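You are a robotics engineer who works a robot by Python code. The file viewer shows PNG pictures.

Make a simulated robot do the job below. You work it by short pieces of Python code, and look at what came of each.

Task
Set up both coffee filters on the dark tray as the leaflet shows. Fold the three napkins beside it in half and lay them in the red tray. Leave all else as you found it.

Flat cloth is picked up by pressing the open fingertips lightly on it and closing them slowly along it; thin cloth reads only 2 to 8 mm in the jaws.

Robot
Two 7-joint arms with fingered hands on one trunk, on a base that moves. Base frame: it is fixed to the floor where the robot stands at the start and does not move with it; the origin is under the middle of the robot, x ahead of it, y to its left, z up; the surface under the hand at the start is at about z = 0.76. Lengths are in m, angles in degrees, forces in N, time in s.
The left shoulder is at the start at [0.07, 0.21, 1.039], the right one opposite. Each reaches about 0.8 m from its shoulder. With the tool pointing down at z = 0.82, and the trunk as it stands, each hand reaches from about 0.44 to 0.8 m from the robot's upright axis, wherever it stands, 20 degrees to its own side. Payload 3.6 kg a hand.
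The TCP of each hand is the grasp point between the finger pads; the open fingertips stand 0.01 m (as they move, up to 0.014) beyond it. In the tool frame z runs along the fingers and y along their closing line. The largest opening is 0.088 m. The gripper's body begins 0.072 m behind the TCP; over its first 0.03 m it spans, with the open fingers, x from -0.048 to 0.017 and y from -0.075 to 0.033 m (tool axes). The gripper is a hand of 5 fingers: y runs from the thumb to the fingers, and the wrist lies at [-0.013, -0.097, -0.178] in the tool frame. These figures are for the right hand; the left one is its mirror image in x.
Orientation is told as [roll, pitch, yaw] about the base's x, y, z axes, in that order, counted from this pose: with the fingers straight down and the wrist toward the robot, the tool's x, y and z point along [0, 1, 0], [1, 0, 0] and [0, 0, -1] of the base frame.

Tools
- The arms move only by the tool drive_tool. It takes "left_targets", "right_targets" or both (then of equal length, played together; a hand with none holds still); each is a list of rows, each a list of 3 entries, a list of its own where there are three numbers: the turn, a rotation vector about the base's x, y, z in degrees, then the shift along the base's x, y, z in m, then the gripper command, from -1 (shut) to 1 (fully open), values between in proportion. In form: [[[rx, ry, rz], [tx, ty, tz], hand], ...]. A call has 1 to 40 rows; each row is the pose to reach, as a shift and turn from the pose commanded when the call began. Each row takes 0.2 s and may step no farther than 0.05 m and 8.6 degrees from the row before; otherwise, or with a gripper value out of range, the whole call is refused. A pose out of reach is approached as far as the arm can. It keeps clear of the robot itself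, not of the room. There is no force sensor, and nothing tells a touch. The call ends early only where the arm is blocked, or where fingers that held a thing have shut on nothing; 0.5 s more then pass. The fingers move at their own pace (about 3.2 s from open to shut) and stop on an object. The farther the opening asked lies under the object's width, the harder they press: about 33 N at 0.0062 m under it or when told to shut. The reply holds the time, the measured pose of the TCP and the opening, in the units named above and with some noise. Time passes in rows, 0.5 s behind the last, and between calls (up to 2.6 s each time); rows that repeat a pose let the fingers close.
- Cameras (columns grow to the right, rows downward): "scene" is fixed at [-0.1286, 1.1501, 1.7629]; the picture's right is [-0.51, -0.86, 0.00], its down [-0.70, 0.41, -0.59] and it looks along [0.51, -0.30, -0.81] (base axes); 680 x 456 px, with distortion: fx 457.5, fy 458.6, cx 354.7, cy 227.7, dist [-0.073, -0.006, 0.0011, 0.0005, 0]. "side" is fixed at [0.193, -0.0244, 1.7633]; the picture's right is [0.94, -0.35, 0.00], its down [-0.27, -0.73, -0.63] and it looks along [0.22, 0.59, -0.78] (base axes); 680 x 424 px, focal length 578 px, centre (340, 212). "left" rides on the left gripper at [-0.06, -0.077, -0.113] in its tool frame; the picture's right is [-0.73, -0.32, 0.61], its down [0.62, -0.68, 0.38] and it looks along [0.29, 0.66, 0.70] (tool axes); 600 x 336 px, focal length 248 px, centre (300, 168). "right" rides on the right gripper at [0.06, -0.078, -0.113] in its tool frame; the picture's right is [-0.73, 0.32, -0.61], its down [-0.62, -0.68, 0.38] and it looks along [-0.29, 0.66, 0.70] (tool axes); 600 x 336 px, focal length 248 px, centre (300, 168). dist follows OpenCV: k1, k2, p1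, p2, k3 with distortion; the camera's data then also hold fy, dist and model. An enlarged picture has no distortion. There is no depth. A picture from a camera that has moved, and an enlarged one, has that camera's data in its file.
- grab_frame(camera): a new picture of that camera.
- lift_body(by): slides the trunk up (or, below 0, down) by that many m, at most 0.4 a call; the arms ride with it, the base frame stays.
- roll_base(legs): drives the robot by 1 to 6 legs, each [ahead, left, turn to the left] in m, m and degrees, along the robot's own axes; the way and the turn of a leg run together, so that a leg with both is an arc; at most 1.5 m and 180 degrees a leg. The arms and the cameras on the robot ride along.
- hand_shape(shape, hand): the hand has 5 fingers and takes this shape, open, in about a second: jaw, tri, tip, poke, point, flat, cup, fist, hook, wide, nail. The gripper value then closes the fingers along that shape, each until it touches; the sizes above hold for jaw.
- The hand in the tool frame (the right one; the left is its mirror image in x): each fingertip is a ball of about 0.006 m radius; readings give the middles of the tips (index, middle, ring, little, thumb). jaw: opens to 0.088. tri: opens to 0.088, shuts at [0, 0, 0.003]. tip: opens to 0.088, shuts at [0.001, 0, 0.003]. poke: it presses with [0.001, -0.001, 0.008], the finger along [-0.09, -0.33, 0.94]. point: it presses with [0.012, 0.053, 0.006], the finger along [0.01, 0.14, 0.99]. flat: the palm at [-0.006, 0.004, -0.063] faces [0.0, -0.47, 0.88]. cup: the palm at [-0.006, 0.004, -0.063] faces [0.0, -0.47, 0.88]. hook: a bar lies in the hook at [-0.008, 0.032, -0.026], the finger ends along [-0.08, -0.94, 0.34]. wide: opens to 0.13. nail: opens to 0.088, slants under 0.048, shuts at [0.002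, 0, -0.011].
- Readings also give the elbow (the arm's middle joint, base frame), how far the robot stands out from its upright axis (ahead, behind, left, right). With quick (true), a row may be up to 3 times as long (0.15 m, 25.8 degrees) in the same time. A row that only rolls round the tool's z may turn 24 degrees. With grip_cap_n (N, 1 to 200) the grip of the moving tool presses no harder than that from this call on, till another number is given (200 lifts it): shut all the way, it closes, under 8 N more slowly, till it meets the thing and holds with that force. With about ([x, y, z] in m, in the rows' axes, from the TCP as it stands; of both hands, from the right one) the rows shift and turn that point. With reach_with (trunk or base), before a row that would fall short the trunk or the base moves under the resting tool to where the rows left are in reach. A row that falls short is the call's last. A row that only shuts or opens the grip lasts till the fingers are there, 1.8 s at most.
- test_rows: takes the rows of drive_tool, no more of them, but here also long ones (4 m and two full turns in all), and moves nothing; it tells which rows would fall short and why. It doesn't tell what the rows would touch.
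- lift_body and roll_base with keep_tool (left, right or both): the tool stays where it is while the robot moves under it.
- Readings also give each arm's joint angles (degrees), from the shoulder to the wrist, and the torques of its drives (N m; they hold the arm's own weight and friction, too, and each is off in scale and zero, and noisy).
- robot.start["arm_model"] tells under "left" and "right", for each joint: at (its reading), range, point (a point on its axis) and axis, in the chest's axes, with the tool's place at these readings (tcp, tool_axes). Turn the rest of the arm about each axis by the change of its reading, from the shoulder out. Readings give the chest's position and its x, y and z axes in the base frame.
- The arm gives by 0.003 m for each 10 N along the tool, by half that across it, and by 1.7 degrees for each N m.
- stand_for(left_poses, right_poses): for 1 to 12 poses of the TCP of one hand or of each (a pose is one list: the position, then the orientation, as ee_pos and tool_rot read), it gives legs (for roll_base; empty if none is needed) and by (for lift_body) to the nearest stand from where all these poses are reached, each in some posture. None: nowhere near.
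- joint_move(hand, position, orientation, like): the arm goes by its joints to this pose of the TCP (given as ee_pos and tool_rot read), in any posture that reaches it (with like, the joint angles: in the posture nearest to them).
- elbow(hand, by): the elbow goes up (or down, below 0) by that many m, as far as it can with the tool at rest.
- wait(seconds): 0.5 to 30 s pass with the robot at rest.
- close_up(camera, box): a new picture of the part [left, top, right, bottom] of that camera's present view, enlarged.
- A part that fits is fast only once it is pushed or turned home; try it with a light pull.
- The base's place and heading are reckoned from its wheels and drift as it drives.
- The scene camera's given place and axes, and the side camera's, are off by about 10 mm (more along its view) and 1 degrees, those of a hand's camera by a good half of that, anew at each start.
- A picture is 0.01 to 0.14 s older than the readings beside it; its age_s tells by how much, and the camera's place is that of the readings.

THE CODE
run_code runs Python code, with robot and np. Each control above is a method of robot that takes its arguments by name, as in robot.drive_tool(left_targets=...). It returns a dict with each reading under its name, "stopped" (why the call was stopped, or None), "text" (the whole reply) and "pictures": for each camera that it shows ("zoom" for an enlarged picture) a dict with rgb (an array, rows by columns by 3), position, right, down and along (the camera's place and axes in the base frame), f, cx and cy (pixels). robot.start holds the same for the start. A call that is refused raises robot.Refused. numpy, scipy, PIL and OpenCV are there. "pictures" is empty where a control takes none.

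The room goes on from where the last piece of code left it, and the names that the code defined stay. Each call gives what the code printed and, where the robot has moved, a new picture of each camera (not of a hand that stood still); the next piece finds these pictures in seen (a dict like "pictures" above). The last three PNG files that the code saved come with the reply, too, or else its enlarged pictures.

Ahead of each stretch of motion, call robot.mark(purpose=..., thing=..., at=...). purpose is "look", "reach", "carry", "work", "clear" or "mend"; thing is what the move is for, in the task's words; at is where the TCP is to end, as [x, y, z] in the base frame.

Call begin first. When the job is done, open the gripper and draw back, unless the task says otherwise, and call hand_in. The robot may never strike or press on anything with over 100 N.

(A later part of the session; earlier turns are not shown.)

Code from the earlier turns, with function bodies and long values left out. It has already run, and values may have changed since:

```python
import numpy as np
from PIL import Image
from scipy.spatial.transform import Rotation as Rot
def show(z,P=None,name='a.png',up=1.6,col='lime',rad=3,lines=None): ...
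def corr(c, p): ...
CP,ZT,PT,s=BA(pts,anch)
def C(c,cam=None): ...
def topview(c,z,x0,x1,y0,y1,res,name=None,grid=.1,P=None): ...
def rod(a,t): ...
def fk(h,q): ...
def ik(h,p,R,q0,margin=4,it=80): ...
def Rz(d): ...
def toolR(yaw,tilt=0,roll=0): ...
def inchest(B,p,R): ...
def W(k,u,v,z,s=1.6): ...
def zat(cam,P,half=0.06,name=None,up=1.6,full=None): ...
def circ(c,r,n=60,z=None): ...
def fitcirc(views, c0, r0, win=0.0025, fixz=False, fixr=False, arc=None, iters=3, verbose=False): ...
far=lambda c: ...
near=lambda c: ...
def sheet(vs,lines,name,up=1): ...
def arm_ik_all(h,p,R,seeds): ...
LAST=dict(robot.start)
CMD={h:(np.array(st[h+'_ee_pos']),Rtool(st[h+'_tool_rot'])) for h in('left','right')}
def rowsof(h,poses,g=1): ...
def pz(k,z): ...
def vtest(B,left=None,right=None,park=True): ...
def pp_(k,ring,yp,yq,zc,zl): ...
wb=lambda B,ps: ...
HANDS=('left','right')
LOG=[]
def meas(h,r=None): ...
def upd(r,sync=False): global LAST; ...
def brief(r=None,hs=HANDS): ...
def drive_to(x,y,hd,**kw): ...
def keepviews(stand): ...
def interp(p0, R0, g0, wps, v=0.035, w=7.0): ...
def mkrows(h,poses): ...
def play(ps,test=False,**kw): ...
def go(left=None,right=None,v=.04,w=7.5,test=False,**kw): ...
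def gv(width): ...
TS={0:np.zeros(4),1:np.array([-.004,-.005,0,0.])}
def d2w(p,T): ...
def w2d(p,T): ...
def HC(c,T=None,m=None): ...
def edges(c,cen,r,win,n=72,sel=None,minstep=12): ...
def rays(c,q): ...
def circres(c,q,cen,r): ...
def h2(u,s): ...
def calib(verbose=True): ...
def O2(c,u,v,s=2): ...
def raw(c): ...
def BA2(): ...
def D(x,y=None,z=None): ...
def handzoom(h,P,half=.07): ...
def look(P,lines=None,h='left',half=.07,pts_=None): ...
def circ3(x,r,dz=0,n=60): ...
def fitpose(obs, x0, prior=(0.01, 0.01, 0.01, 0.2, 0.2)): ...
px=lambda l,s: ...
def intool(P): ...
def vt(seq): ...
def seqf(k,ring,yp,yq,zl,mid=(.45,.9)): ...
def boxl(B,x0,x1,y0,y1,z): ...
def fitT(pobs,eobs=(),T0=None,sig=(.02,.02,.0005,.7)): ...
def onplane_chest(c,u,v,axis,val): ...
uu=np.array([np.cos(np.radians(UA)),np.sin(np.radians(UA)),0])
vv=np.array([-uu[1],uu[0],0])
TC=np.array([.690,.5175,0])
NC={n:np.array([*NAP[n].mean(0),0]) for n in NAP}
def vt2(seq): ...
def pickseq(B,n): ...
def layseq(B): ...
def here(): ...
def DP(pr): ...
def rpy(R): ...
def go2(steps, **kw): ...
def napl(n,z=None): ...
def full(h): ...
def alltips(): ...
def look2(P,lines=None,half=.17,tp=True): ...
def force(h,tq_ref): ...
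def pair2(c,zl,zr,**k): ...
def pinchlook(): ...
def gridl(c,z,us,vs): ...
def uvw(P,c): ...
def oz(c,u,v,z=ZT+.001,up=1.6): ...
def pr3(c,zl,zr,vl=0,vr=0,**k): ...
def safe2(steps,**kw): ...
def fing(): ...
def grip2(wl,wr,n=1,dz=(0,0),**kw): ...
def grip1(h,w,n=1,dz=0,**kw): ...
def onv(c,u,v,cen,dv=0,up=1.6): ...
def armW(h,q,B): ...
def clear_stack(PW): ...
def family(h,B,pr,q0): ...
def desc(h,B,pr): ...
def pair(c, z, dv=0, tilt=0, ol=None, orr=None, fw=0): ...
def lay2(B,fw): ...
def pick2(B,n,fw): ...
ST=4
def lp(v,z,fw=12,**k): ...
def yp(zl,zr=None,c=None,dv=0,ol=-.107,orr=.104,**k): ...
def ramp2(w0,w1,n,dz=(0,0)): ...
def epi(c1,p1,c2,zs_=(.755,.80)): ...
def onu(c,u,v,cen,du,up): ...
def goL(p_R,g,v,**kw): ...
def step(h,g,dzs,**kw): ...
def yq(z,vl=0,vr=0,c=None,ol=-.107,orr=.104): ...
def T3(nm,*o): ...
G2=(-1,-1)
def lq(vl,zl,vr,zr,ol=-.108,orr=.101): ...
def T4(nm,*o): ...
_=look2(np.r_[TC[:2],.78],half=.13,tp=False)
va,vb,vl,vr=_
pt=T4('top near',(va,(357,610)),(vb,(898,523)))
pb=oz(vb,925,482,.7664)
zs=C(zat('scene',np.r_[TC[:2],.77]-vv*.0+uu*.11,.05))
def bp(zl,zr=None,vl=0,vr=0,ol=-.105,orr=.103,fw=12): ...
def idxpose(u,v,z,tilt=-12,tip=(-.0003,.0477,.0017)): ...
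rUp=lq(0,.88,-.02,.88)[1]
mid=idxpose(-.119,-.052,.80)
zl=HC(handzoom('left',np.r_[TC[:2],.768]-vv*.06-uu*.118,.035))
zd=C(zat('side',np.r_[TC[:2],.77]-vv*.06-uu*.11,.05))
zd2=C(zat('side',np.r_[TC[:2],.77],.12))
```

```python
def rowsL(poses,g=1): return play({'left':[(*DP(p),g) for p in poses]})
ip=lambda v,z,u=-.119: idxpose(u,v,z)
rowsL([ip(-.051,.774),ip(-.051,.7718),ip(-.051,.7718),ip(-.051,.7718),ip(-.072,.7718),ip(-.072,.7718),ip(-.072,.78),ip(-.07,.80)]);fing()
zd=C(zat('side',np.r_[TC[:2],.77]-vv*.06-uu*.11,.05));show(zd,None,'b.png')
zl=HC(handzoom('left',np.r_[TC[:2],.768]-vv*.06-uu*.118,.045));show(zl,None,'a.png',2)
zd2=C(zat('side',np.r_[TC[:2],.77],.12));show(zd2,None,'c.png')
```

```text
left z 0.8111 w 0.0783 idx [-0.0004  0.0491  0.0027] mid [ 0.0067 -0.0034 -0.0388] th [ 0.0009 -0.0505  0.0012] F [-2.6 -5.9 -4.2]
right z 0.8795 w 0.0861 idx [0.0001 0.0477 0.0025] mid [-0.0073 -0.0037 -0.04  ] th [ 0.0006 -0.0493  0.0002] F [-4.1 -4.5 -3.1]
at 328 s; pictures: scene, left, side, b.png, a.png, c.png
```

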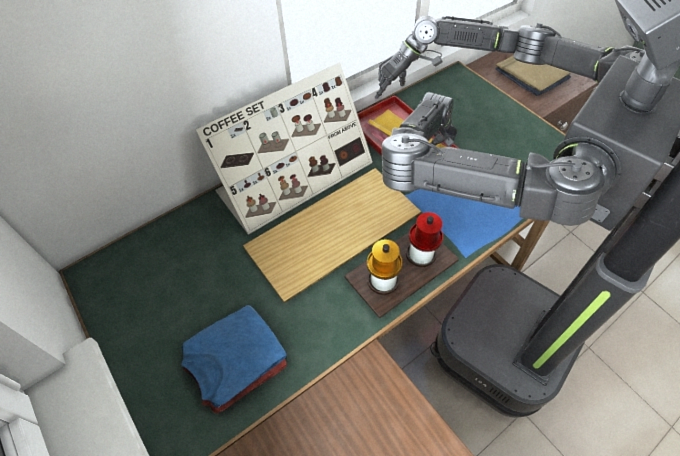

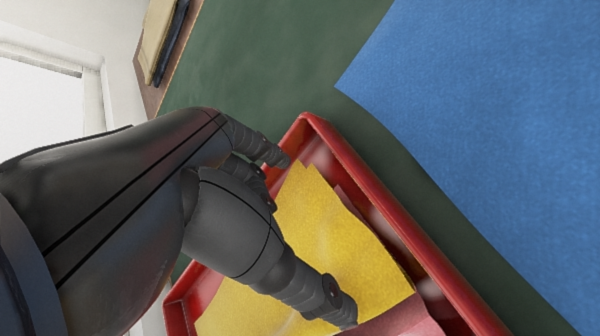

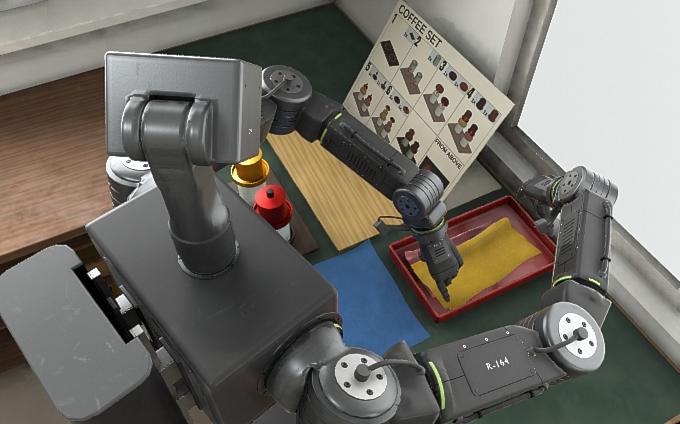

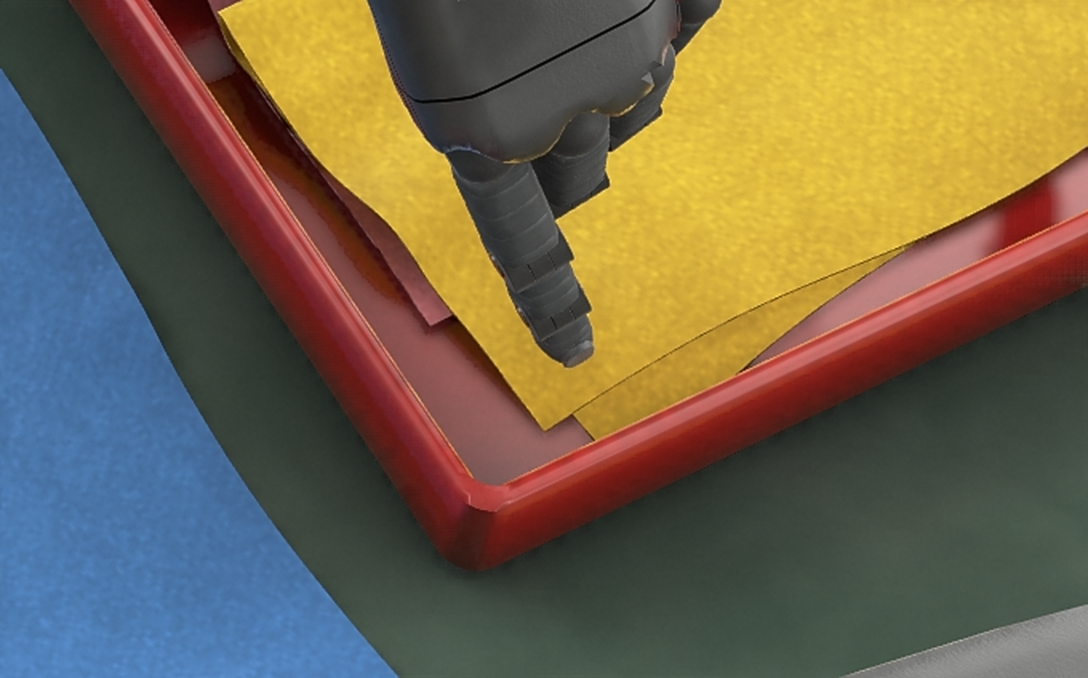

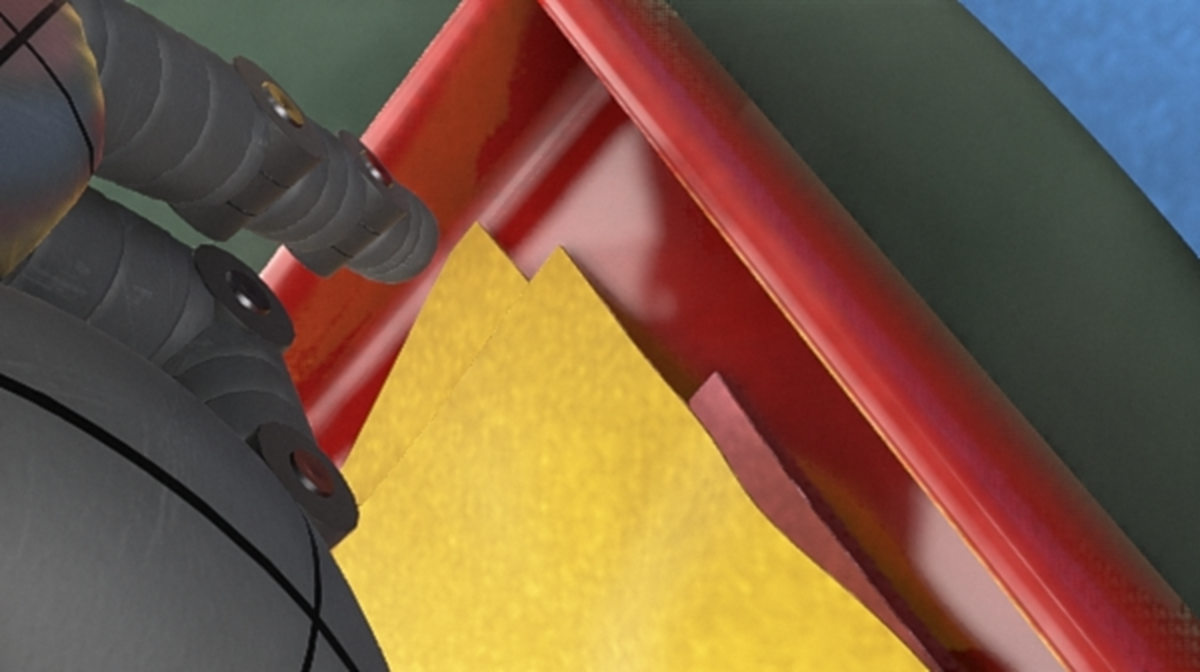

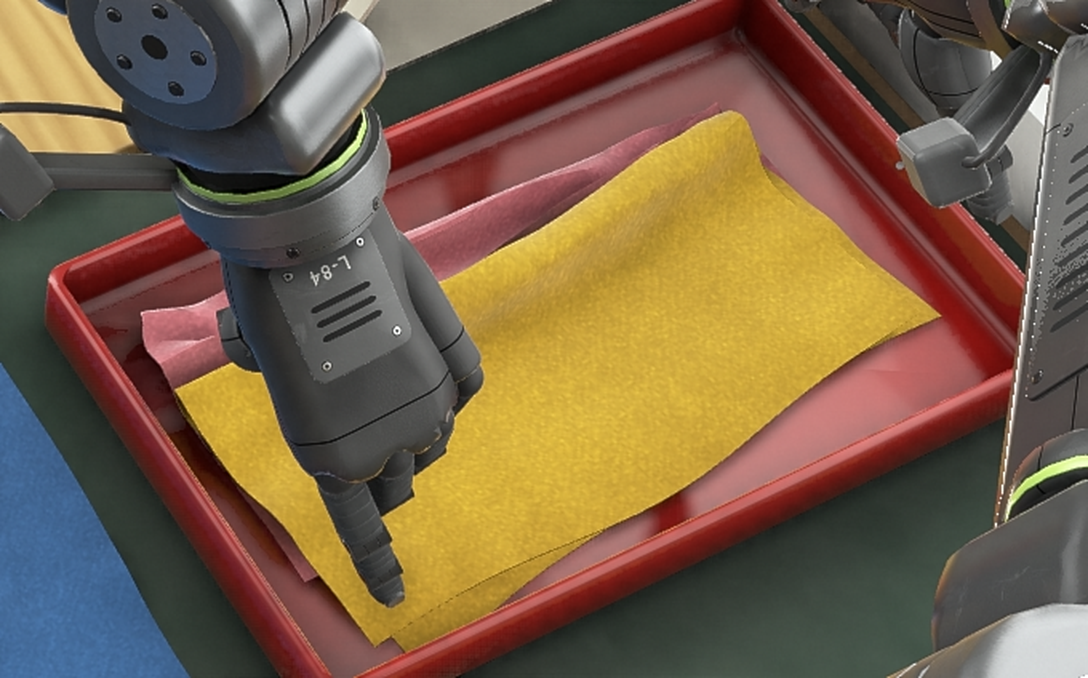

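```python
print(LAST['text'] if 'text' in LAST else LAST.keys())
a,b,l,r=look2([0.52,0.5,0.77],half=.33,tp=False)
```

```text
t: 324.8
left_ee_pos: [0.5777, 0.4953, 0.8111]
left_tool_rot: [12.1, 11.8, -83.1]
left_gripper_width: 0.0783
left_shape: tip
left_fingertips: [[-0.0004, 0.0491, 0.0027], [0.0067, -0.0034, -0.0388], [0.0213, -0.0061, -0.046], [0.0299, -0.007, -0.0527], [0.0009, -0.0505, 0.0012]]
left_joint angles: [79.9, 19.5, -103.7, 95.7, 81.7, -46.9, -33.6]
left_joint torques: [14.82, 0.33, 6.28, 1.06, 0.15, 0.33, -0.06]
left_elbow: [0.3639, 0.766, 1.09]
right_ee_pos: [0.7955, 0.525, 0.8795]
right_tool_rot: [-12.0, 0.0, 96.9]
right_gripper_width: 0.0861
right_shape: tip
right_fingertips: [[0.0001, 0.0477, 0.0025], [-0.0073, -0.0037, -0.04], [-0.0204, -0.0062, -0.047], [-0.0308, -0.0068, -0.0513], [0.0006, -0.0493, 0.0002]]
right_joint angles: [70.2, 23.6, -67.5, 57.2, 88.1, -58.5, -54.5]
right_joint torques: [18.21, -0.62, 6.87, 0.14, 0.25, 0.12, 0.07]
right_elbow: [0.579, 0.211, 1.061]
left joints allow a turn about the tool's z of: [90.0, -80.0]
trunk travel left (down, up): [-0.685, 0.255]
robot x, y, heading: [0.141, 0.3654, 22.6]
stands out: [0.71, 0.27, 0.35, 0.38]
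chest position: [0.1429, 0.3638, 1.149]
chest axes: [[0.9237, 0.3832, -0.0035], [-0.3832, 0.9237, 0.0003], [0.0034, 0.0011, 1.0]]
at 332 s; pictures: a.png, b.png, c.png
```

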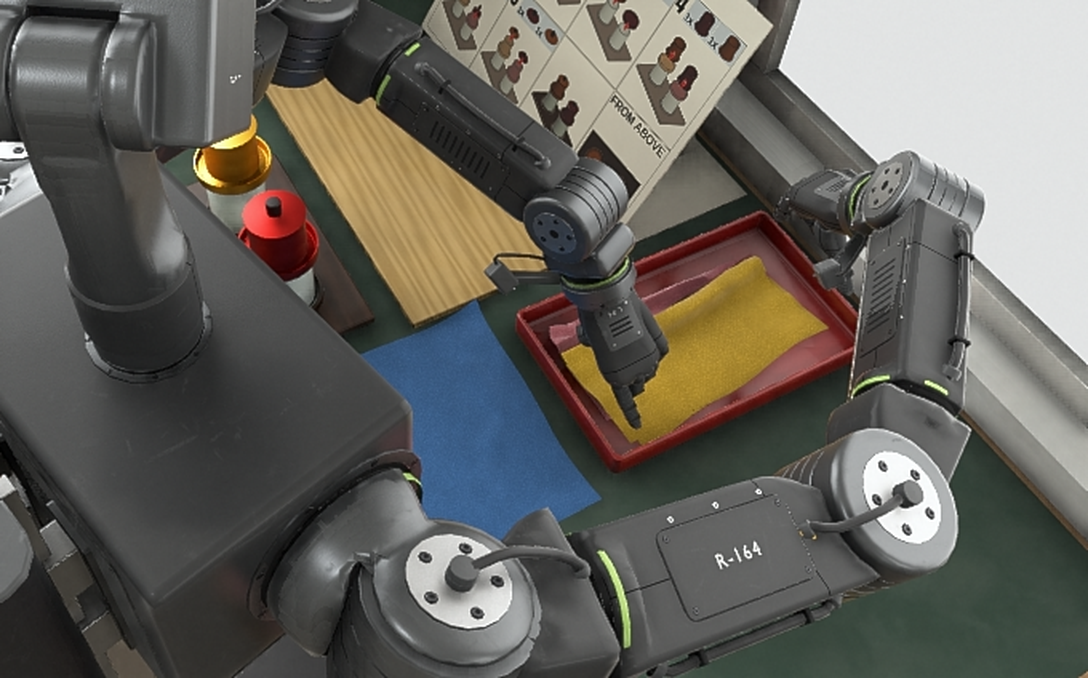

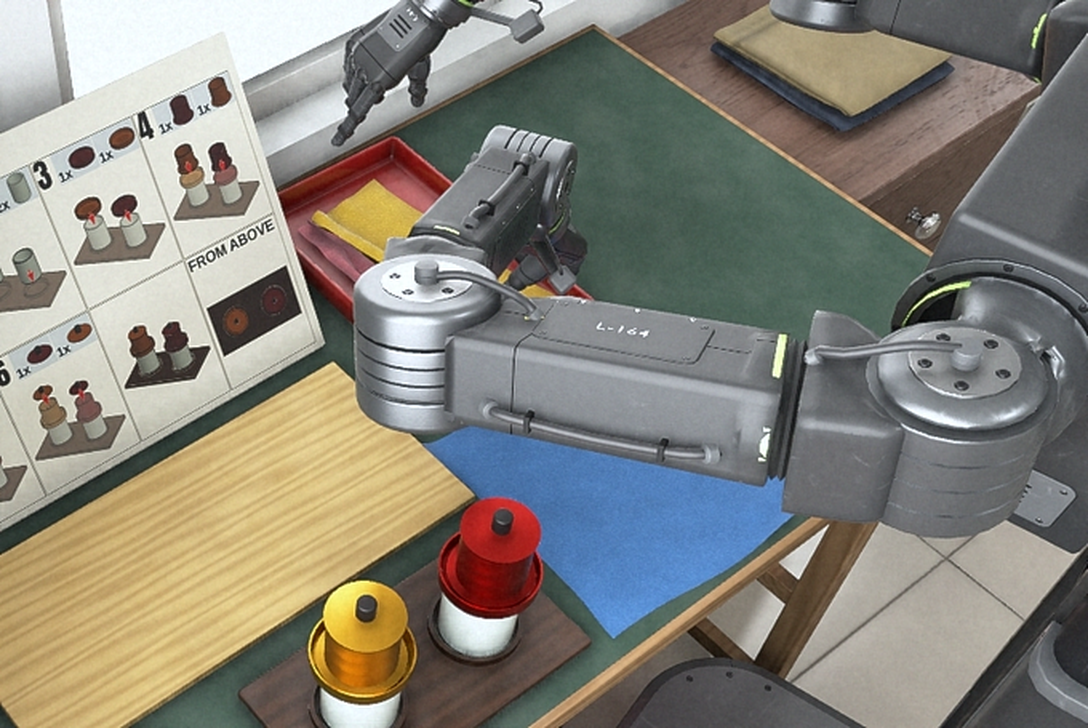

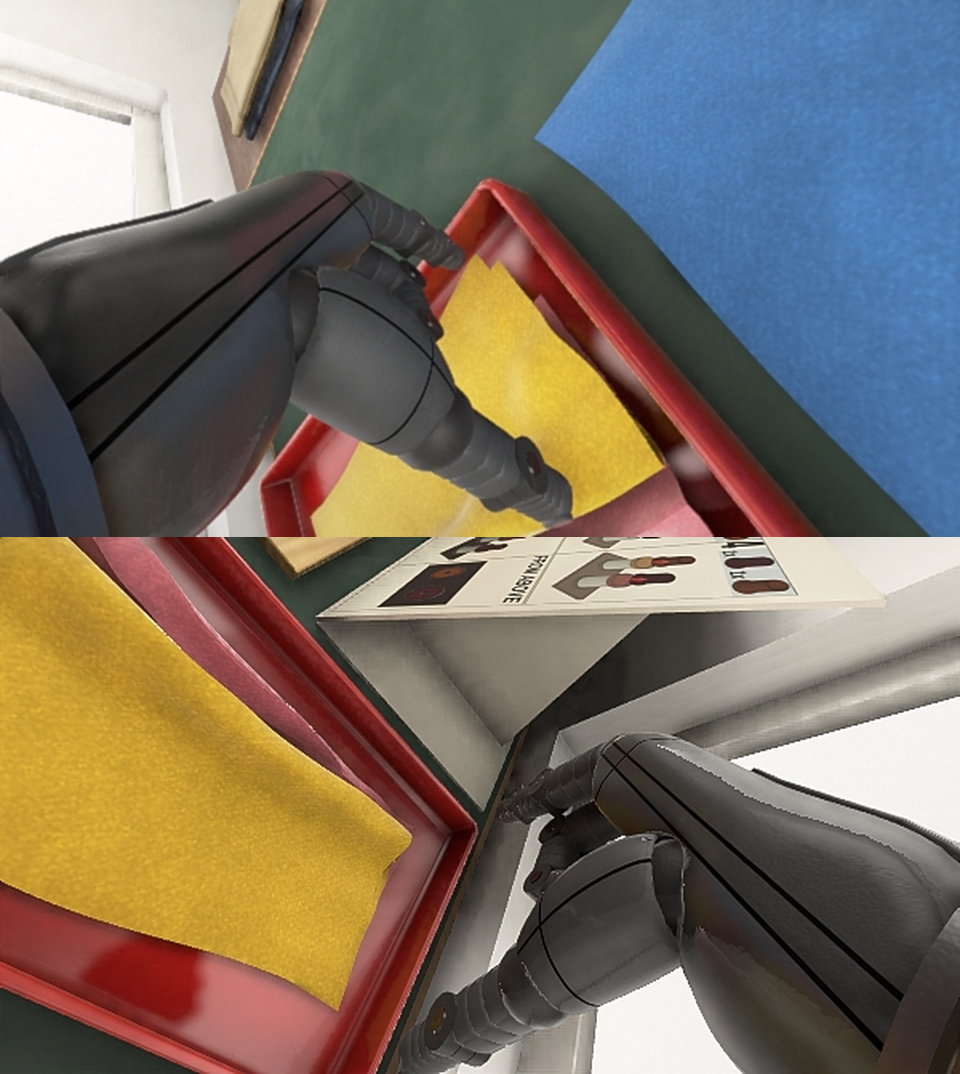

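```python
st={}
for i,r in enumerate(LOG):
    st.update({k:v for k,v in r.items() if k!='pictures'})
    if st.get('t',0)>170:
        print(i,st['t'],st.get('left_shape'),st['left_ee_pos'],st['left_gripper_width'],'|',st.get('right_shape'),st['right_ee_pos'],st['right_gripper_width'],(r.get('stopped') or '')[:50],st['robot x, y, heading'])
```

```text
63 170.4 jaw [0.3374, 0.2241, 0.7697] 0.0804 | jaw [0.521, 0.2463, 0.77] 0.0798  [-0.1, 0.1585, 25.9]
64 172.3 jaw [0.3374, 0.2235, 0.7699] 0.0447 | jaw [0.5206, 0.2472, 0.771] 0.0458 stopped in row 1 (right hand): the held thing left [-0.1, 0.1585, 25.8]
65 174.2 jaw [0.337, 0.224, 0.7703] 0.0302 | jaw [0.5207, 0.2469, 0.7713] 0.0279  [-0.1, 0.1585, 25.9]
66 180.4 jaw [0.3369, 0.2253, 0.7674] 0.0 | jaw [0.5206, 0.2467, 0.7703] 0.0  [-0.1, 0.1585, 25.9]
67 186.8 jaw [0.3377, 0.2248, 0.7836] 0.0 | jaw [0.5216, 0.2454, 0.7847] 0.0  [-0.1, 0.1585, 25.9]
68 188.8 jaw [0.3376, 0.2251, 0.8027] 0.0078 | jaw [0.521, 0.2454, 0.8039] 0.0185  [-0.1, 0.1585, 25.9]
69 190.1 tip [0.3376, 0.225, 0.8028] 0.0779 | jaw [0.5209, 0.2452, 0.8041] 0.0193  [-0.1, 0.1585, 25.9]
70 191.2 tip [0.3376, 0.225, 0.8028] 0.0821 | tip [0.5209, 0.2452, 0.8041] 0.0783  [-0.1, 0.1585, 25.9]
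71 204.8 tip [0.3358, 0.2355, 0.7798] 0.0393 | tip [0.5218, 0.2375, 0.781] 0.0449  [-0.1, 0.1585, 25.9]
72 206.0 tip [0.3357, 0.2359, 0.7702] 0.0407 | tip [0.5219, 0.2378, 0.7703] 0.0489  [-0.1, 0.1585, 25.8]
73 207.6 tip [0.3361, 0.2359, 0.77] 0.0336 | tip [0.522, 0.2379, 0.7707] 0.0487 stopped in row 2 (left hand): the held thing left  [-0.1, 0.1585, 25.9]
74 213.8 tip [0.336, 0.2359, 0.7701] 0.0099 | tip [0.5219, 0.238, 0.7707] 0.0399  [-0.1, 0.1585, 25.9]
75 215.0 tip [0.336, 0.2359, 0.7701] 0.0099 | tip [0.5219, 0.238, 0.7707] 0.0399  [-0.1, 0.1585, 25.9]
76 216.5 tip [0.336, 0.2359, 0.7701] 0.0099 | tip [0.5215, 0.238, 0.7728] 0.0399  [-0.1, 0.1585, 25.9]
77 217.3 tip [0.336, 0.2359, 0.7701] 0.0099 | tip [0.5215, 0.238, 0.7728] 0.0514  [-0.1, 0.1585, 25.9]
78 219.3 tip [0.336, 0.2359, 0.7703] 0.0122 | tip [0.5214, 0.238, 0.7729] 0.0053  [-0.1, 0.1585, 25.9]
79 220.6 tip [0.336, 0.2359, 0.77] 0.0036 | tip [0.5214, 0.238, 0.7729] 0.0025  [-0.1, 0.1585, 25.9]
80 223.3 tip [0.3355, 0.2351, 0.8093] 0.0006 | tip [0.5214, 0.2382, 0.8091] 0.0006  [-0.1, 0.1585, 25.9]
81 225.4 tip [0.336, 0.2241, 0.9145] 0.0006 | tip [0.5216, 0.2457, 0.9142] 0.0006  [-0.1, 0.1585, 25.9]
82 227.3 tip [0.3364, 0.2236, 0.9445] 0.0006 | tip [0.522, 0.246, 0.9437] 0.0006  [-0.1, 0.1585, 25.9]
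83 228.5 tip [0.3361, 0.2241, 0.9447] 0.0006 | tip [0.5218, 0.2456, 0.9443] 0.0006  [-0.1, 0.1585, 25.9]
84 231.3 tip [0.5758, 0.4012, 0.9442] 0.0006 | tip [0.7622, 0.4126, 0.9434] 0.0006  [0.1409, 0.3654, 22.6]
85 236.4 tip [0.5992, 0.5015, 0.8323] 0.0006 | tip [0.7845, 0.5241, 0.832] 0.0006  [0.141, 0.3654, 22.6]
86 239.3 tip [0.5914, 0.5638, 0.7806] 0.0006 | tip [0.7772, 0.5866, 0.7808] 0.0006  [0.141, 0.3654, 22.6]
87 241.0 tip [0.5914, 0.5638, 0.7806] 0.0195 | tip [0.7773, 0.5865, 0.7807] 0.0202  [0.141, 0.3654, 22.6]
88 244.2 tip [0.6089, 0.4209, 0.87] 0.0624 | tip [0.7945, 0.4436, 0.8694] 0.0622  [0.141, 0.3654, 22.6]
89 247.5 tip [0.6122, 0.2704, 0.7756] 0.084 | tip [0.7987, 0.2932, 0.7755] 0.0821  [0.141, 0.3654, 22.6]
90 248.3 tip [0.6125, 0.2708, 0.7704] 0.084 | tip [0.7987, 0.2939, 0.7709] 0.0821  [0.141, 0.3654, 22.6]
91 250.0 tip [0.6125, 0.2707, 0.7705] 0.0464 | tip [0.7986, 0.2938, 0.7709] 0.0491  [0.141, 0.3654, 22.6]
92 251.0 tip [0.6118, 0.2705, 0.7699] 0.0466 | tip [0.7987, 0.294, 0.7707] 0.0489  [0.141, 0.3654, 22.6]
93 253.0 tip [0.6118, 0.2705, 0.77] 0.0197 | tip [0.7984, 0.2932, 0.7712] 0.0208 stopped in row 1 (right hand): the held thing left [0.1409, 0.3654, 22.6]
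94 258.4 tip [0.6006, 0.2693, 0.7745] 0.0781 | tip [0.8098, 0.2951, 0.7738] 0.0773  [0.141, 0.3654, 22.6]
95 259.4 tip [0.6003, 0.27, 0.7681] 0.0781 | tip [0.81, 0.2946, 0.7689] 0.0773  [0.141, 0.3653, 22.6]
96 262.8 tip [0.6006, 0.2693, 0.7693] 0.0714 | tip [0.8098, 0.2952, 0.7697] 0.0126 stopped in row 5 (left hand): the held thing left  [0.141, 0.3654, 22.6]
97 264.2 tip [0.601, 0.2693, 0.7728] 0.0651 | tip [0.8099, 0.2949, 0.7728] 0.0036  [0.141, 0.3654, 22.6]
98 266.2 tip [0.6019, 0.2565, 0.7691] 0.0769 | tip [0.8101, 0.2951, 0.773] 0.0002  [0.141, 0.3654, 22.6]
99 270.8 tip [0.6018, 0.2557, 0.7688] 0.0115 | tip [0.8102, 0.295, 0.7728] 0.0002  [0.141, 0.3653, 22.6]
100 274.2 tip [0.6008, 0.2694, 0.9044] 0.0069 | tip [0.8105, 0.2948, 0.9033] 0.0002  [0.141, 0.3654, 22.6]
101 279.5 tip [0.593, 0.3286, 0.7774] 0.0069 | tip [0.8026, 0.3545, 0.7768] 0.0002  [0.141, 0.3654, 22.6]
102 280.8 tip [0.5926, 0.3291, 0.7775] 0.016 | tip [0.8028, 0.3543, 0.7767] 0.0151  [0.141, 0.3654, 22.6]
103 282.2 tip [0.5925, 0.3292, 0.8023] 0.016 | tip [0.8028, 0.3543, 0.7766] 0.0151  [0.141, 0.3654, 22.6]
104 283.8 tip [0.5924, 0.3327, 0.7734] 0.016 | tip [0.8028, 0.3543, 0.7767] 0.0151  [0.141, 0.3654, 22.6]
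105 285.6 tip [0.5923, 0.3319, 0.7735] 0.0 | tip [0.8027, 0.3542, 0.7769] 0.0  [0.141, 0.3654, 22.6]
106 287.4 tip [0.5929, 0.3292, 0.8057] 0.0 | tip [0.8031, 0.3508, 0.8043] 0.0  [0.141, 0.3654, 22.6]
107 289.6 tip [0.5939, 0.3194, 0.9091] 0.0 | tip [0.804, 0.3444, 0.9087] 0.0  [0.141, 0.3654, 22.6]
108 294.6 tip [0.5869, 0.5093, 0.8441] 0.0 | tip [0.7973, 0.5149, 0.8288] 0.0  [0.141, 0.3654, 22.6]
109 295.6 tip [0.587, 0.5094, 0.844] 0.0 | tip [0.7972, 0.5149, 0.8287] 0.0  [0.141, 0.3654, 22.6]
110 298.0 tip [0.58, 0.5658, 0.7893] 0.0 | tip [0.7907, 0.568, 0.786] 0.0  [0.141, 0.3654, 22.6]
111 301.0 tip [0.5936, 0.4575, 0.8718] 0.0 | tip [0.7996, 0.492, 0.8494] 0.0  [0.141, 0.3654, 22.6]
112 302.6 tip [0.5956, 0.4402, 0.8806] 0.0 | tip [0.8011, 0.483, 0.8532] 0.0  [0.141, 0.3654, 22.6]
113 306.6 tip [0.5833, 0.5383, 0.7897] 0.0 | tip [0.7925, 0.5535, 0.7848] 0.0  [0.141, 0.3654, 22.6]
114 308.6 tip [0.5811, 0.5569, 0.7898] 0.0 | tip [0.7903, 0.5675, 0.7849] 0.0  [0.141, 0.3654, 22.6]
115 309.6 tip [0.5811, 0.5569, 0.7898] 0.0221 | tip [0.7903, 0.5678, 0.785] 0.0204  [0.141, 0.3654, 22.6]
116 311.5 tip [0.5804, 0.5614, 0.8246] 0.0225 | tip [0.7879, 0.5851, 0.8192] 0.0208  [0.141, 0.3654, 22.6]
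117 315.7 tip [0.5754, 0.5133, 0.8115] 0.0783 | tip [0.7956, 0.525, 0.8795] 0.0861  [0.141, 0.3654, 22.6]
118 317.4 tip [0.5754, 0.5126, 0.7895] 0.0783 | tip [0.7956, 0.5251, 0.8795] 0.0861  [0.141, 0.3654, 22.6]
119 324.8 tip [0.5777, 0.4953, 0.8111] 0.0783 | tip [0.7955, 0.525, 0.8795] 0.0861  [0.141, 0.3654, 22.6]
at 332 s; pictures: none, as the robot has not moved
```

```python
st={};rows=[]
for i,r in enumerate(LOG):
    st.update({k:v for k,v in r.items() if k!='pictures'})
    if 55<=i<=67 or 89<=i<=100:
        s=f"{i} t{st['t']} "
        for h in HANDS:
            T=np.array(st[h+'_fingertips'])
            s+=f"| {st.get(h+'_shape')} z{st[h+'_ee_pos'][2]} w{st[h+'_gripper_width']} rot{st[h+'_tool_rot']} i{T[0][1:]} th{T[4][1:]} "
        print(s,(r.get('stopped') or '')[:30])
    for h in HANDS:
        if st.get(h+'_shape')=='tip' and h+'_fingertips' in r:
            T=np.array(r[h+'_fingertips']);rows.append((st[h+'_gripper_width'],T[0][1],T[0][2],T[4][1],T[4][2],st[h+'_ee_pos'][2]))
rows=np.array(sorted(rows))
for lo in np.arange(0,.09,.008):
    m=(rows[:,0]>=lo)&(rows[:,0]<lo+.008)&(rows[:,5]>.773)
    if m.any(): print(round(lo,3),m.sum(),np.round(rows[m].mean(0),4))
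```

```text
55 t152.7 | tri z0.9793 w0.0481 rot[0.1, -0.3, -67.0] i[0.0302 0.0027] th[-0.0308  0.0023] | jaw z0.8893 w0.0878 rot[0.2, 0.0, 96.8] i[0.0479 0.0024] th[-0.0498  0.001 ]  
56 t153.6 | jaw z0.9792 w0.0857 rot[0.1, -0.3, -67.0] i[0.0481 0.0022] th[-0.0499  0.0016] | jaw z0.8893 w0.0878 rot[0.1, 0.0, 96.8] i[0.0479 0.0024] th[-0.0498  0.001 ]  
57 t157.0 | jaw z0.7848 w0.0504 rot[0.0, 0.2, -83.1] i[0.0314 0.0033] th[-0.0322  0.0032] | jaw z0.7847 w0.05 rot[0.1, 0.0, 96.8] i[0.0297 0.0049] th[-0.0319  0.0025]  
58 t157.9 | jaw z0.7704 w0.0504 rot[0.0, 0.1, -83.1] i[0.0314 0.0033] th[-0.0322  0.0032] | jaw z0.7708 w0.05 rot[0.1, -0.1, 96.7] i[0.0297 0.0049] th[-0.0319  0.0025]  
59 t159.4 | jaw z0.7696 w0.0409 rot[0.0, 0.1, -83.1] i[0.028  0.0029] th[-0.0273  0.002 ] | jaw z0.7705 w0.0426 rot[0.1, -0.1, 96.7] i[0.0289 0.0035] th[-0.0288  0.0023]  stopped in row 3 (right hand):
60 t160.8 | jaw z0.7704 w0.0176 rot[0.1, -0.1, -83.2] i[0.0148 0.0033] th[-0.0156  0.0028] | jaw z0.7709 w0.0395 rot[0.0, -0.4, 96.7] i[0.0247 0.004 ] th[-0.0261  0.002 ]  
61 t162.7 | jaw z0.7705 w0.0 rot[0.1, -0.1, -83.2] i[0.0049 0.0039] th[0.0033 0.0026] | jaw z0.7708 w0.0405 rot[0.1, -0.2, 96.8] i[0.0257 0.004 ] th[-0.0261  0.002 ]  
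62 t169.4 | jaw z0.7792 w0.0804 rot[0.0, 0.1, -83.2] i[0.048  0.0023] th[-0.048   0.0021] | jaw z0.7785 w0.08 rot[0.1, 0.0, 96.8] i[0.0459 0.004 ] th[-0.0476  0.0027]  
63 t170.4 | jaw z0.7697 w0.0804 rot[0.1, 0.0, -83.2] i[0.048  0.0023] th[-0.048   0.0021] | jaw z0.77 w0.0798 rot[0.1, -0.2, 96.7] i[0.0451 0.0039] th[-0.0476  0.0027]  
64 t172.3 | jaw z0.7699 w0.0447 rot[0.1, 0.0, -83.2] i[0.0307 0.0028] th[-0.0277  0.0019] | jaw z0.771 w0.0458 rot[0.1, -0.5, 96.8] i[0.0298 0.0029] th[-0.0291  0.0022]  stopped in row 1 (right hand):
65 t174.2 | jaw z0.7703 w0.0302 rot[0.1, -0.4, -83.2] i[0.0202 0.0036] th[-0.0197  0.0034] | jaw z0.7713 w0.0279 rot[0.0, -0.1, 96.7] i[0.0196 0.0044] th[-0.0179  0.0026]  
66 t180.4 | jaw z0.7674 w0.0 rot[0.1, 0.0, -83.2] i[-0.004   0.0004] th[ 0.0212 -0.0107] | jaw z0.7703 w0.0 rot[0.0, 0.1, 96.8] i[0.0027 0.0029] th[ 0.0131 -0.0025]  
67 t186.8 | jaw z0.7836 w0.0 rot[0.0, 0.0, -83.2] i[-0.004   0.0004] th[ 0.0211 -0.01  ] | jaw z0.7847 w0.0 rot[0.0, 0.3, 96.8] i[0.0019 0.0017] th[ 0.0106 -0.0016]  
89 t247.5 | tip z0.7756 w0.084 rot[12.0, 0.1, -83.0] i[0.0477 0.0017] th[-0.0501  0.0008] | tip z0.7755 w0.0821 rot[-12.1, 0.0, 96.9] i[0.0488 0.0023] th[-0.0495  0.0006]  
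90 t248.3 | tip z0.7704 w0.084 rot[11.9, 0.1, -83.0] i[0.0477 0.0017] th[-0.0501  0.0008] | tip z0.7709 w0.0821 rot[-12.1, 0.0, 96.9] i[0.0488 0.0023] th[-0.0495  0.0006]  
91 t250.0 | tip z0.7705 w0.0464 rot[12.0, 0.1, -83.0] i[0.0287 0.003 ] th[-0.0307  0.0034] | tip z0.7709 w0.0491 rot[-12.1, 0.0, 96.9] i[0.0297 0.0038] th[-0.0312  0.0033]  
92 t251.0 | tip z0.7699 w0.0466 rot[12.0, 0.0, -83.0] i[0.0287 0.003 ] th[-0.0307  0.0034] | tip z0.7707 w0.0489 rot[-12.1, 0.0, 96.9] i[0.0297 0.0038] th[-0.0312  0.0033]  
93 t253.0 | tip z0.77 w0.0197 rot[12.0, 0.0, -83.0] i[0.0154 0.0046] th[-0.017   0.0016] | tip z0.7712 w0.0208 rot[-12.1, 0.0, 96.9] i[0.0177 0.0044] th[-0.0179  0.0023]  stopped in row 1 (right hand):
94 t258.4 | tip z0.7745 w0.0781 rot[12.0, 0.0, -83.0] i[0.0472 0.0014] th[-0.0487  0.0011] | tip z0.7738 w0.0773 rot[-12.1, 0.0, 96.9] i[0.0457 0.0027] th[-0.0465  0.0016]  
95 t259.4 | tip z0.7681 w0.0781 rot[12.0, 0.1, -83.0] i[0.0472 0.0014] th[-0.0487  0.0011] | tip z0.7689 w0.0773 rot[-12.1, -0.1, 96.9] i[0.0457 0.0027] th[-0.0465  0.0016]  
96 t262.8 | tip z0.7693 w0.0714 rot[12.0, 0.1, -83.0] i[0.0441 0.0014] th[-0.0549 -0.0012] | tip z0.7697 w0.0126 rot[-12.0, 0.0, 96.9] i[0.0064 0.0017] th[-0.0084  0.0012]  stopped in row 5 (left hand): 
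97 t264.2 | tip z0.7728 w0.0651 rot[12.0, 0.1, -83.0] i[0.0379 0.0031] th[-0.0396  0.0024] | tip z0.7728 w0.0036 rot[-12.1, 0.0, 96.9] i[0.0056 0.0038] th[-0.0074  0.0031]  
98 t266.2 | tip z0.7691 w0.0769 rot[12.0, 0.1, -83.0] i[0.0437 0.0026] th[-0.0446  0.0028] | tip z0.773 w0.0002 rot[-12.1, 0.0, 96.9] i[0.0059 0.0039] th[-0.0089  0.0028]  
99 t270.8 | tip z0.7688 w0.0115 rot[12.0, 0.0, -83.0] i[0.0061 0.0008] th[-0.0054 -0.0001] | tip z0.7728 w0.0002 rot[-12.1, 0.0, 96.9] i[0.0059 0.0039] th[-0.0089  0.0028]  
100 t274.2 | tip z0.9044 w0.0069 rot[12.0, 0.1, -83.0] i[0.0066 0.0022] th[-0.0069  0.0018] | tip z0.9033 w0.0002 rot[-12.1, 0.0, 96.9] i[0.0059 0.0039] th[-0.0089  0.0028]  
0.0 38 [ 0.0006  0.0051  0.0033 -0.0073  0.0036  0.8474]
0.008 3 [ 0.0151  0.0145  0.0041 -0.0147  0.0029  0.7767]
0.016 9 [ 0.0193  0.0152  0.0035 -0.0163  0.0025  0.7926]
0.032 1 [ 0.0393  0.0242  0.0033 -0.0252  0.0017  0.7798]
0.04 1 [ 0.0449  0.0274  0.0031 -0.0294  0.003   0.781 ]
0.056 2 [ 0.0623  0.0362  0.004  -0.0358  0.0034  0.8697]
0.072 7 [ 0.0781  0.0479  0.0024 -0.0493  0.0013  0.7953]
0.08 6 [ 0.0844  0.048   0.0023 -0.0494  0.0005  0.8321]
at 332 s; pictures: none, as the robot has not moved
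```

```python
for i in (59,64,65,73,93,96,99):
    print(i,[l for l in LOG[i]['text'].split('\n') if not any(k in l for k in('torques','angles','elbow','chest','stands','trunk','allow','fingertips'))],LOG[i]['stopped'])
print(robot.start['text'][:1500])
for B in [(0,0.36,22.6,1.149),(-.02,.35,22.6,1.149),(-0.04,0.33,22.6,1.149),(-0.02,0.30,22.6,1.149),(0.0,0.31,22.6,1.149)]:
    print(B)
    for z in(.77,.93):
        pr=bp(z)
        print('  L',z,desc('left',B,pr[0]));print('  R',z,desc('right',B,pr[1]))
```

```text
the measured one'] stopped in row 3 (right hand): the held thing left the tool; the commanded pose is now the measured one
64 ['t: 172.3', 'left_ee_pos: [0.3374, 0.2235, 0.7699]', 'left_tool_rot: [0.1, 0.0, -83.2]', 'left_gripper_width: 0.0447', 'left_shape: jaw', 'right_ee_pos: [0.5206, 0.2472, 0.771]', 'right_tool_rot: [0.1, -0.5, 96.8]', 'right_gripper_width: 0.0458', 'right_shape: jaw', 'robot x, y, heading: [-0.1, 0.1585, 25.8]', 'stopped in row 1 (right hand): the held thing left the tool; the commanded pose is now the measured one'] stopped in row 1 (right hand): the held thing left the tool; the commanded pose is now the measured one
65 ['t: 174.2', 'left_ee_pos: [0.337, 0.224, 0.7703]', 'left_tool_rot: [0.1, -0.4, -83.2]', 'left_gripper_width: 0.0302', 'left_shape: jaw', 'right_ee_pos: [0.5207, 0.2469, 0.7713]', 'right_tool_rot: [0.0, -0.1, 96.7]', 'right_gripper_width: 0.0279', 'right_shape: jaw', 'robot x, y, heading: [-0.1, 0.1585, 25.9]'] None
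73 ['t: 207.6', 'left_ee_pos: [0.3361, 0.2359, 0.77]', 'left_tool_rot: [0.0, 0.1, -83.2]', 'left_gripper_width: 0.0336', 'left_shape: tip', 'right_ee_pos: [0.522, 0.2379, 0.7707]', 'right_tool_rot: [0.1, 0.2, 96.8]', 'right_gripper_width: 0.0487', 'right_shape: tip', 'robot x, y, heading: [-0.1, 0.1585, 25.9]', 'stopped in row 2 (left hand): the held thing left the tool; the commanded pose is now the measured one'] stopped in row 2 (left hand): the held thing left the tool; the commanded pose is now the measured one
93 ['t: 253.0', 'left_ee_pos: [0.6118, 0.2705, 0.77]', 'left_tool_rot: [12.0, 0.0, -83.0]', 'left_gripper_width: 0.0197', 'left_shape: tip', 'right_ee_pos: [0.7984, 0.2932, 0.7712]', 'right_tool_rot: [-12.1, 0.0, 96.9]', 'right_gripper_width: 0.0208', 'right_shape: tip', 'robot x, y, heading: [0.1409, 0.3654, 22.6]', 'stopped in row 1 (right hand): the held thing left the tool; the commanded pose is now the measured one'] stopped in row 1 (right hand): the held thing left the tool; the commanded pose is now the measured one
96 ['t: 262.8', 'left_ee_pos: [0.6006, 0.2693, 0.7693]', 'left_tool_rot: [12.0, 0.1, -83.0]', 'left_gripper_width: 0.0714', 'left_shape: tip', 'right_ee_pos: [0.8098, 0.2952, 0.7697]', 'right_tool_rot: [-12.0, 0.0, 96.9]', 'right_gripper_width: 0.0126', 'right_shape: tip', 'robot x, y, heading: [0.141, 0.3654, 22.6]', 'stopped in row 5 (left hand): the held thing left the tool; the commanded pose is now the measured one'] stopped in row 5 (left hand): the held thing left the tool; the commanded pose is now the measured one
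99 ['t: 270.8', 'left_ee_pos: [0.6018, 0.2557, 0.7688]', 'left_tool_rot: [12.0, 0.0, -83.0]', 'left_gripper_width: 0.0115', 'left_shape: tip', 'right_ee_pos: [0.8102, 0.295, 0.7728]', 'right_tool_rot: [-12.1, 0.0, 96.9]', 'right_gripper_width: 0.0002', 'right_shape: tip', 'robot x, y, heading: [0.141, 0.3653, 22.6]'] None
t: 0.0
left_ee_pos: [0.1823, 0.5476, 0.8922]
left_tool_rot: [-0.1, 0.1, 0.0]
left_gripper_width: 0.0876
left_shape: jaw
left_fingertips: [[-0.0052, 0.0493, 0.0021], [0.009, 0.0499, 0.0024], [0.0235, 0.0502, 0.0], [0.0359, 0.0479, -0.0161], [-0.0004, -0.0498, 0.0003]]
left_joint angles: [84.6, 145.7, -83.5, 119.9, 113.4, -57.8, -30.5]
left_joint torques: [-3.93, 1.67, 6.02, -0.19, 0.26, 0.46, -0.04]
left_elbow: [-0.166, 0.407, 1.065]
right_ee_pos: [0.4675, 0.077, 0.9361]
right_tool_rot: [0.1, 0.1, 0.0]
right_gripper_width: 0.0878
right_shape: jaw
right_fingertips: [[0.0056, 0.0479, 0.0024], [-0.0092, 0.0495, 0.0032], [-0.0234, 0.0506, -0.0001], [-0.036, 0.048, -0.0161], [0.0001, -0.0498, 0.001]]
right_joint angles: [129.0, 3.8, -114.1, 104.6, -94.2, 66.1, -78.7]
right_joint torques: [13.23, 1.22, 5.72, -3.29, -0.26, -0.16, 0.07]
right_elbow: [0.317, -0.204, 1.224]
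trunk travel left (down, up): [-0.575, 0.365]
robot x, y, heading: [-0.0016, -0.0008, -0.1]
stands out: [0.53, 0.27, 0.61, 0.28]
chest position: [0.001, 0.0018, 1.0388]
chest axes: [[1.0, 0.0, -0.001], [0.0, 1.0, -0.0018], [0.001, 0.0018, 1.0]]
(0, 0.36, 22.6, 1.149)
  L 0.77  elb [-0.001  0.705  0.869] clr 0.051 q [  8  25 -41 123  50 -80 -57] | elb [0.228 0.765 1.173] clr 0.045 q [  99   18 -146  123   -7  -14   67] | near: elb [0.134 0.829 1.049] clr 0.036
  R 0.77  elb [0.267 0.227 0.868] clr 0.173 q [ 19   4 -18  94  34 -80 -56] | elb [0.45  0.231 1.175] clr 0.173 q [ 100   18 -146   94    0   -5   87] | near: elb [0.407 0.133 0.997] clr 0.173
  L 0.93  elb [0.109 0.802 0.977] clr 0.100 q [ 46  35 -55 137  72 -80 -25] | elb [0.166 0.747 1.332] clr 0.112 q [ 132   19 -144  137    5   -2   76] | near: elb [0.134 0.848 1.138] clr 0.112
  R 0.93  elb [0.401 0.159 0.98 ] clr 0.173 q [ 49  28 -44 107  60 -80 -22] | elb [0.415 0.199 1.298] clr 0.173 q [ 125   21 -146  107  125   -8  -26] | near: elb [0.435 0.125 1.068] clr 0.173
(-0.02, 0.35, 22.6, 1.149)
  L 0.77  elb [-0.005  0.7    0.872] clr 0.051 q [ 12  24 -41 119  52 -80 -58] | elb [0.207 0.756 1.177] clr 0.047 q [ 100   18 -146  119   -9  -10   70] | near: elb [0.118 0.818 1.054] clr 0.039
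  R 0.77  elb [0.256 0.236 0.876] clr 0.173 q [ 22   1 -15  88  32 -80 -59] | elb [0.429 0.228 1.169] clr 0.173 q [  98   17 -145   88   17   -1   70] | near: elb [0.391 0.138 0.999] clr 0.173
  L 0.93  elb [0.093 0.791 0.979] clr 0.107 q [ 46  35 -53 133  74 -80 -28] | elb [0.146 0.743 1.327] clr 0.112 q [ 131   20 -144  133  163   -2  -83] | near: elb [0.114 0.838 1.138] clr 0.112
  R 0.93  elb [0.384 0.164 0.983] clr 0.173 q [ 50  26 -43 101  60 -80 -25] | elb [0.398 0.2   1.292] clr 0.173 q [ 124   19 -146  101  145  -10  -46] | near: elb [0.418 0.128 1.07 ] clr 0.173
(-0.04, 0.33, 22.6, 1.149)
  L 0.77  elb [-0.012  0.686  0.877] clr 0.051 q [ 14  24 -39 115  56 -80 -62] | elb [0.18  0.744 1.179] clr 0.048 q [ 100   20 -146  115  -15   -4   74] | near: elb [0.096 0.801 1.06 ] clr 0.044
  R 0.77  elb [0.24  0.254 0.888] clr 0.173 q [ 26  -5  -9  80  27 -80 -65] | elb [0.406 0.225 1.16 ] clr 0.173 q [  97   14 -144   80  163   -4  -74] | near: elb [0.375 0.144 1.   ] clr 0.173
  L 0.93  elb [0.071 0.776 0.984] clr 0.112 q [ 47  36 -51 128  77 -80 -34] | elb [0.121 0.737 1.317] clr 0.112 q [ 130   23 -144  128  163   -8  -86] | near: elb [0.087 0.821 1.138] clr 0.112
  R 0.93  elb [0.366 0.17  0.985] clr 0.173 q [ 52  21 -42  93  59 -80 -29] | elb [0.379 0.202 1.284] clr 0.173 q [ 121   16 -146   93  160  -13  -59] | near: elb [0.402 0.132 1.071] clr 0.173
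(-0.02, 0.3, 22.6, 1.149)
  L 0.77  elb [-0.018  0.673  0.883] clr 0.051 q [ 11  29 -34 118  59 -80 -64] | elb [0.169 0.748 1.173] clr 0.049 q [ 100   29 -146  118   33   -3   19] | near: elb [0.086 0.79  1.068] clr 0.047
  R 0.77  elb [0.256 0.232 0.889] clr 0.173 q [ 26  -7 -14  80  26 -78 -60] | elb [0.418 0.225 1.164] clr 0.173 q [  97    8 -146   80  162   -1  -68] | near: elb [0.394 0.136 0.998] clr 0.173
  L 0.93  elb [0.057 0.762 0.985] clr 0.112 q [ 43  42 -46 131  81 -80 -38] | elb [0.109 0.742 1.305] clr 0.112 q [ 130   32 -146  131  143  -11  -73] | near: elb [0.07  0.808 1.14 ] clr 0.112
  R 0.93  elb [0.383 0.164 0.984] clr 0.173 q [ 53  17 -44  93  55 -80 -26] | elb [0.39  0.201 1.289] clr 0.173 q [ 122   10 -146   93  163  -11  -57] | near: elb [0.423 0.126 1.071] clr 0.173
(0.0, 0.31, 22.6, 1.149)
  L 0.77  elb [-0.015  0.679  0.881] clr 0.051 q [  7  30 -34 122  57 -80 -63] | elb [0.186 0.761 1.168] clr 0.047 q [  99   29 -146  122   14   -7   37] | near: elb [0.101 0.801 1.067] clr 0.044
  R 0.77  elb [0.258 0.234 0.878] clr 0.173 q [ 22  -6 -15  86  25 -80 -59] | elb [0.44  0.228 1.171] clr 0.173 q [  99    9 -146   86    6   -3   87] | near: elb [0.412 0.131 0.995] clr 0.173
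  L 0.93  elb [0.069 0.773 0.982] clr 0.112 q [ 41  43 -46 136  79 -80 -34] | elb [0.125 0.753 1.307] clr 0.112 q [ 131   33 -146  136  127   -9  -56] | near: elb [0.086 0.82  1.141] clr 0.112
  R 0.93  elb [0.404 0.158 0.982] clr 0.173 q [ 52  20 -46  99  56 -80 -22] | elb [0.407 0.203 1.299] clr 0.173 q [ 124   11 -146   99  151   -7  -45] | near: elb [0.442 0.123 1.069] clr 0.173
at 332 s; pictures: none, as the robot has not moved
```

```python
Bb=(-0.02,0.33,22.6,1.149);Bh=here()
off=np.array([Bh[0]-Bb[0],Bh[1]-Bb[1],0])
prh=tuple((p+off,R) for p,R in bp(.88))
print(prh[0][0],prh[1][0])
ql=np.array(LAST['left_joint angles'],float)
p0,R0_=d2w(CMD['left'][0],TS[ST]),Rz(TS[ST][3])@CMD['left'][1]
rv_=Rot.from_matrix(prh[0][1]@R0_.T).as_rotvec()
for s in np.linspace(0,1,6):
    p=p0+(prh[0][0]-p0)*s;p[2]=p0[2]+(prh[0][0][2]-p0[2])*min(1,s*2);R=Rot.from_rotvec(rv_*s).as_matrix()@R0_
    ql,e=ik('left',*inchest(Bh,p,R),ql,margin=1);PW=armW('left',ql,Bh);print(round(s,1),np.round(PW[3],3),np.round(PW[5],3),round(clear_stack(PW),3),np.round(ql))
for s in np.linspace(0,1,5):
    B=tuple(np.array(Bh)+(np.array(Bb)-Bh)*s);PW=armW('left',ql,B);print('drive',round(s,2),round(clear_stack(PW),3))
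for z in (.83,.77):
    ql,e=ik('left',*inchest(Bb,*bp(z)[0]),ql,margin=1);PW=armW('left',ql,Bb);print(z,np.round(PW[3],3),np.round(PW[5],3),round(clear_stack(PW),3),np.round(ql))
print(vt2([(Bh,prh),(Bb,bp(.77)),(Bb,bp(.93))]))
im=robot.grab_frame(camera='scene')['pictures']['scene'];Image.fromarray(im['rgb']).resize((1088,730)).save('a.png')
im=robot.grab_frame(camera='side')['pictures']['side'];Image.fromarray(im['rgb']).resize((1088,678)).save('b.png')
```

```text
[0.4506 0.522  0.88  ] [0.6574 0.5441 0.88  ]
0.0 [0.373 0.758 1.09 ] [0.543 0.537 1.005] 0.1 [  80.   18. -104.   96.   81.  -47.  -32.]
0.2 [0.355 0.784 1.103] [0.518 0.552 1.029] 0.107 [  82.   24. -103.  105.   81.  -47.  -29.]
0.4 [0.335 0.807 1.115] [0.492 0.568 1.054] 0.115 [  84.   30. -101.  113.   82.  -47.  -27.]
0.6 [0.312 0.827 1.119] [0.467 0.584 1.064] 0.114 [  85.   35. -101.  120.   82.  -46.  -26.]
0.8 [0.288 0.843 1.116] [0.441 0.6   1.061] 0.104 [  84.   41. -101.  125.   81.  -44.  -26.]
1.0 [0.261 0.858 1.113] [0.416 0.616 1.057] 0.092 [  82.   46. -102.  130.   80.  -42.  -27.]
drive 0.0 0.092
drive 0.25 0.077
drive 0.5 0.072
drive 0.75 0.077
drive 1.0 0.091
0.83 [0.1   0.818 1.088] [0.253 0.582 1.007] 0.072 [  77.   45. -105.  126.   73.  -38.  -29.]
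0.77 [0.103 0.808 1.057] [0.253 0.582 0.947] 0.043 [  70.   42. -109.  119.   68.  -32.  -31.]
every row is in reach
at 335 s; pictures: scene, side, a.png, b.png
```

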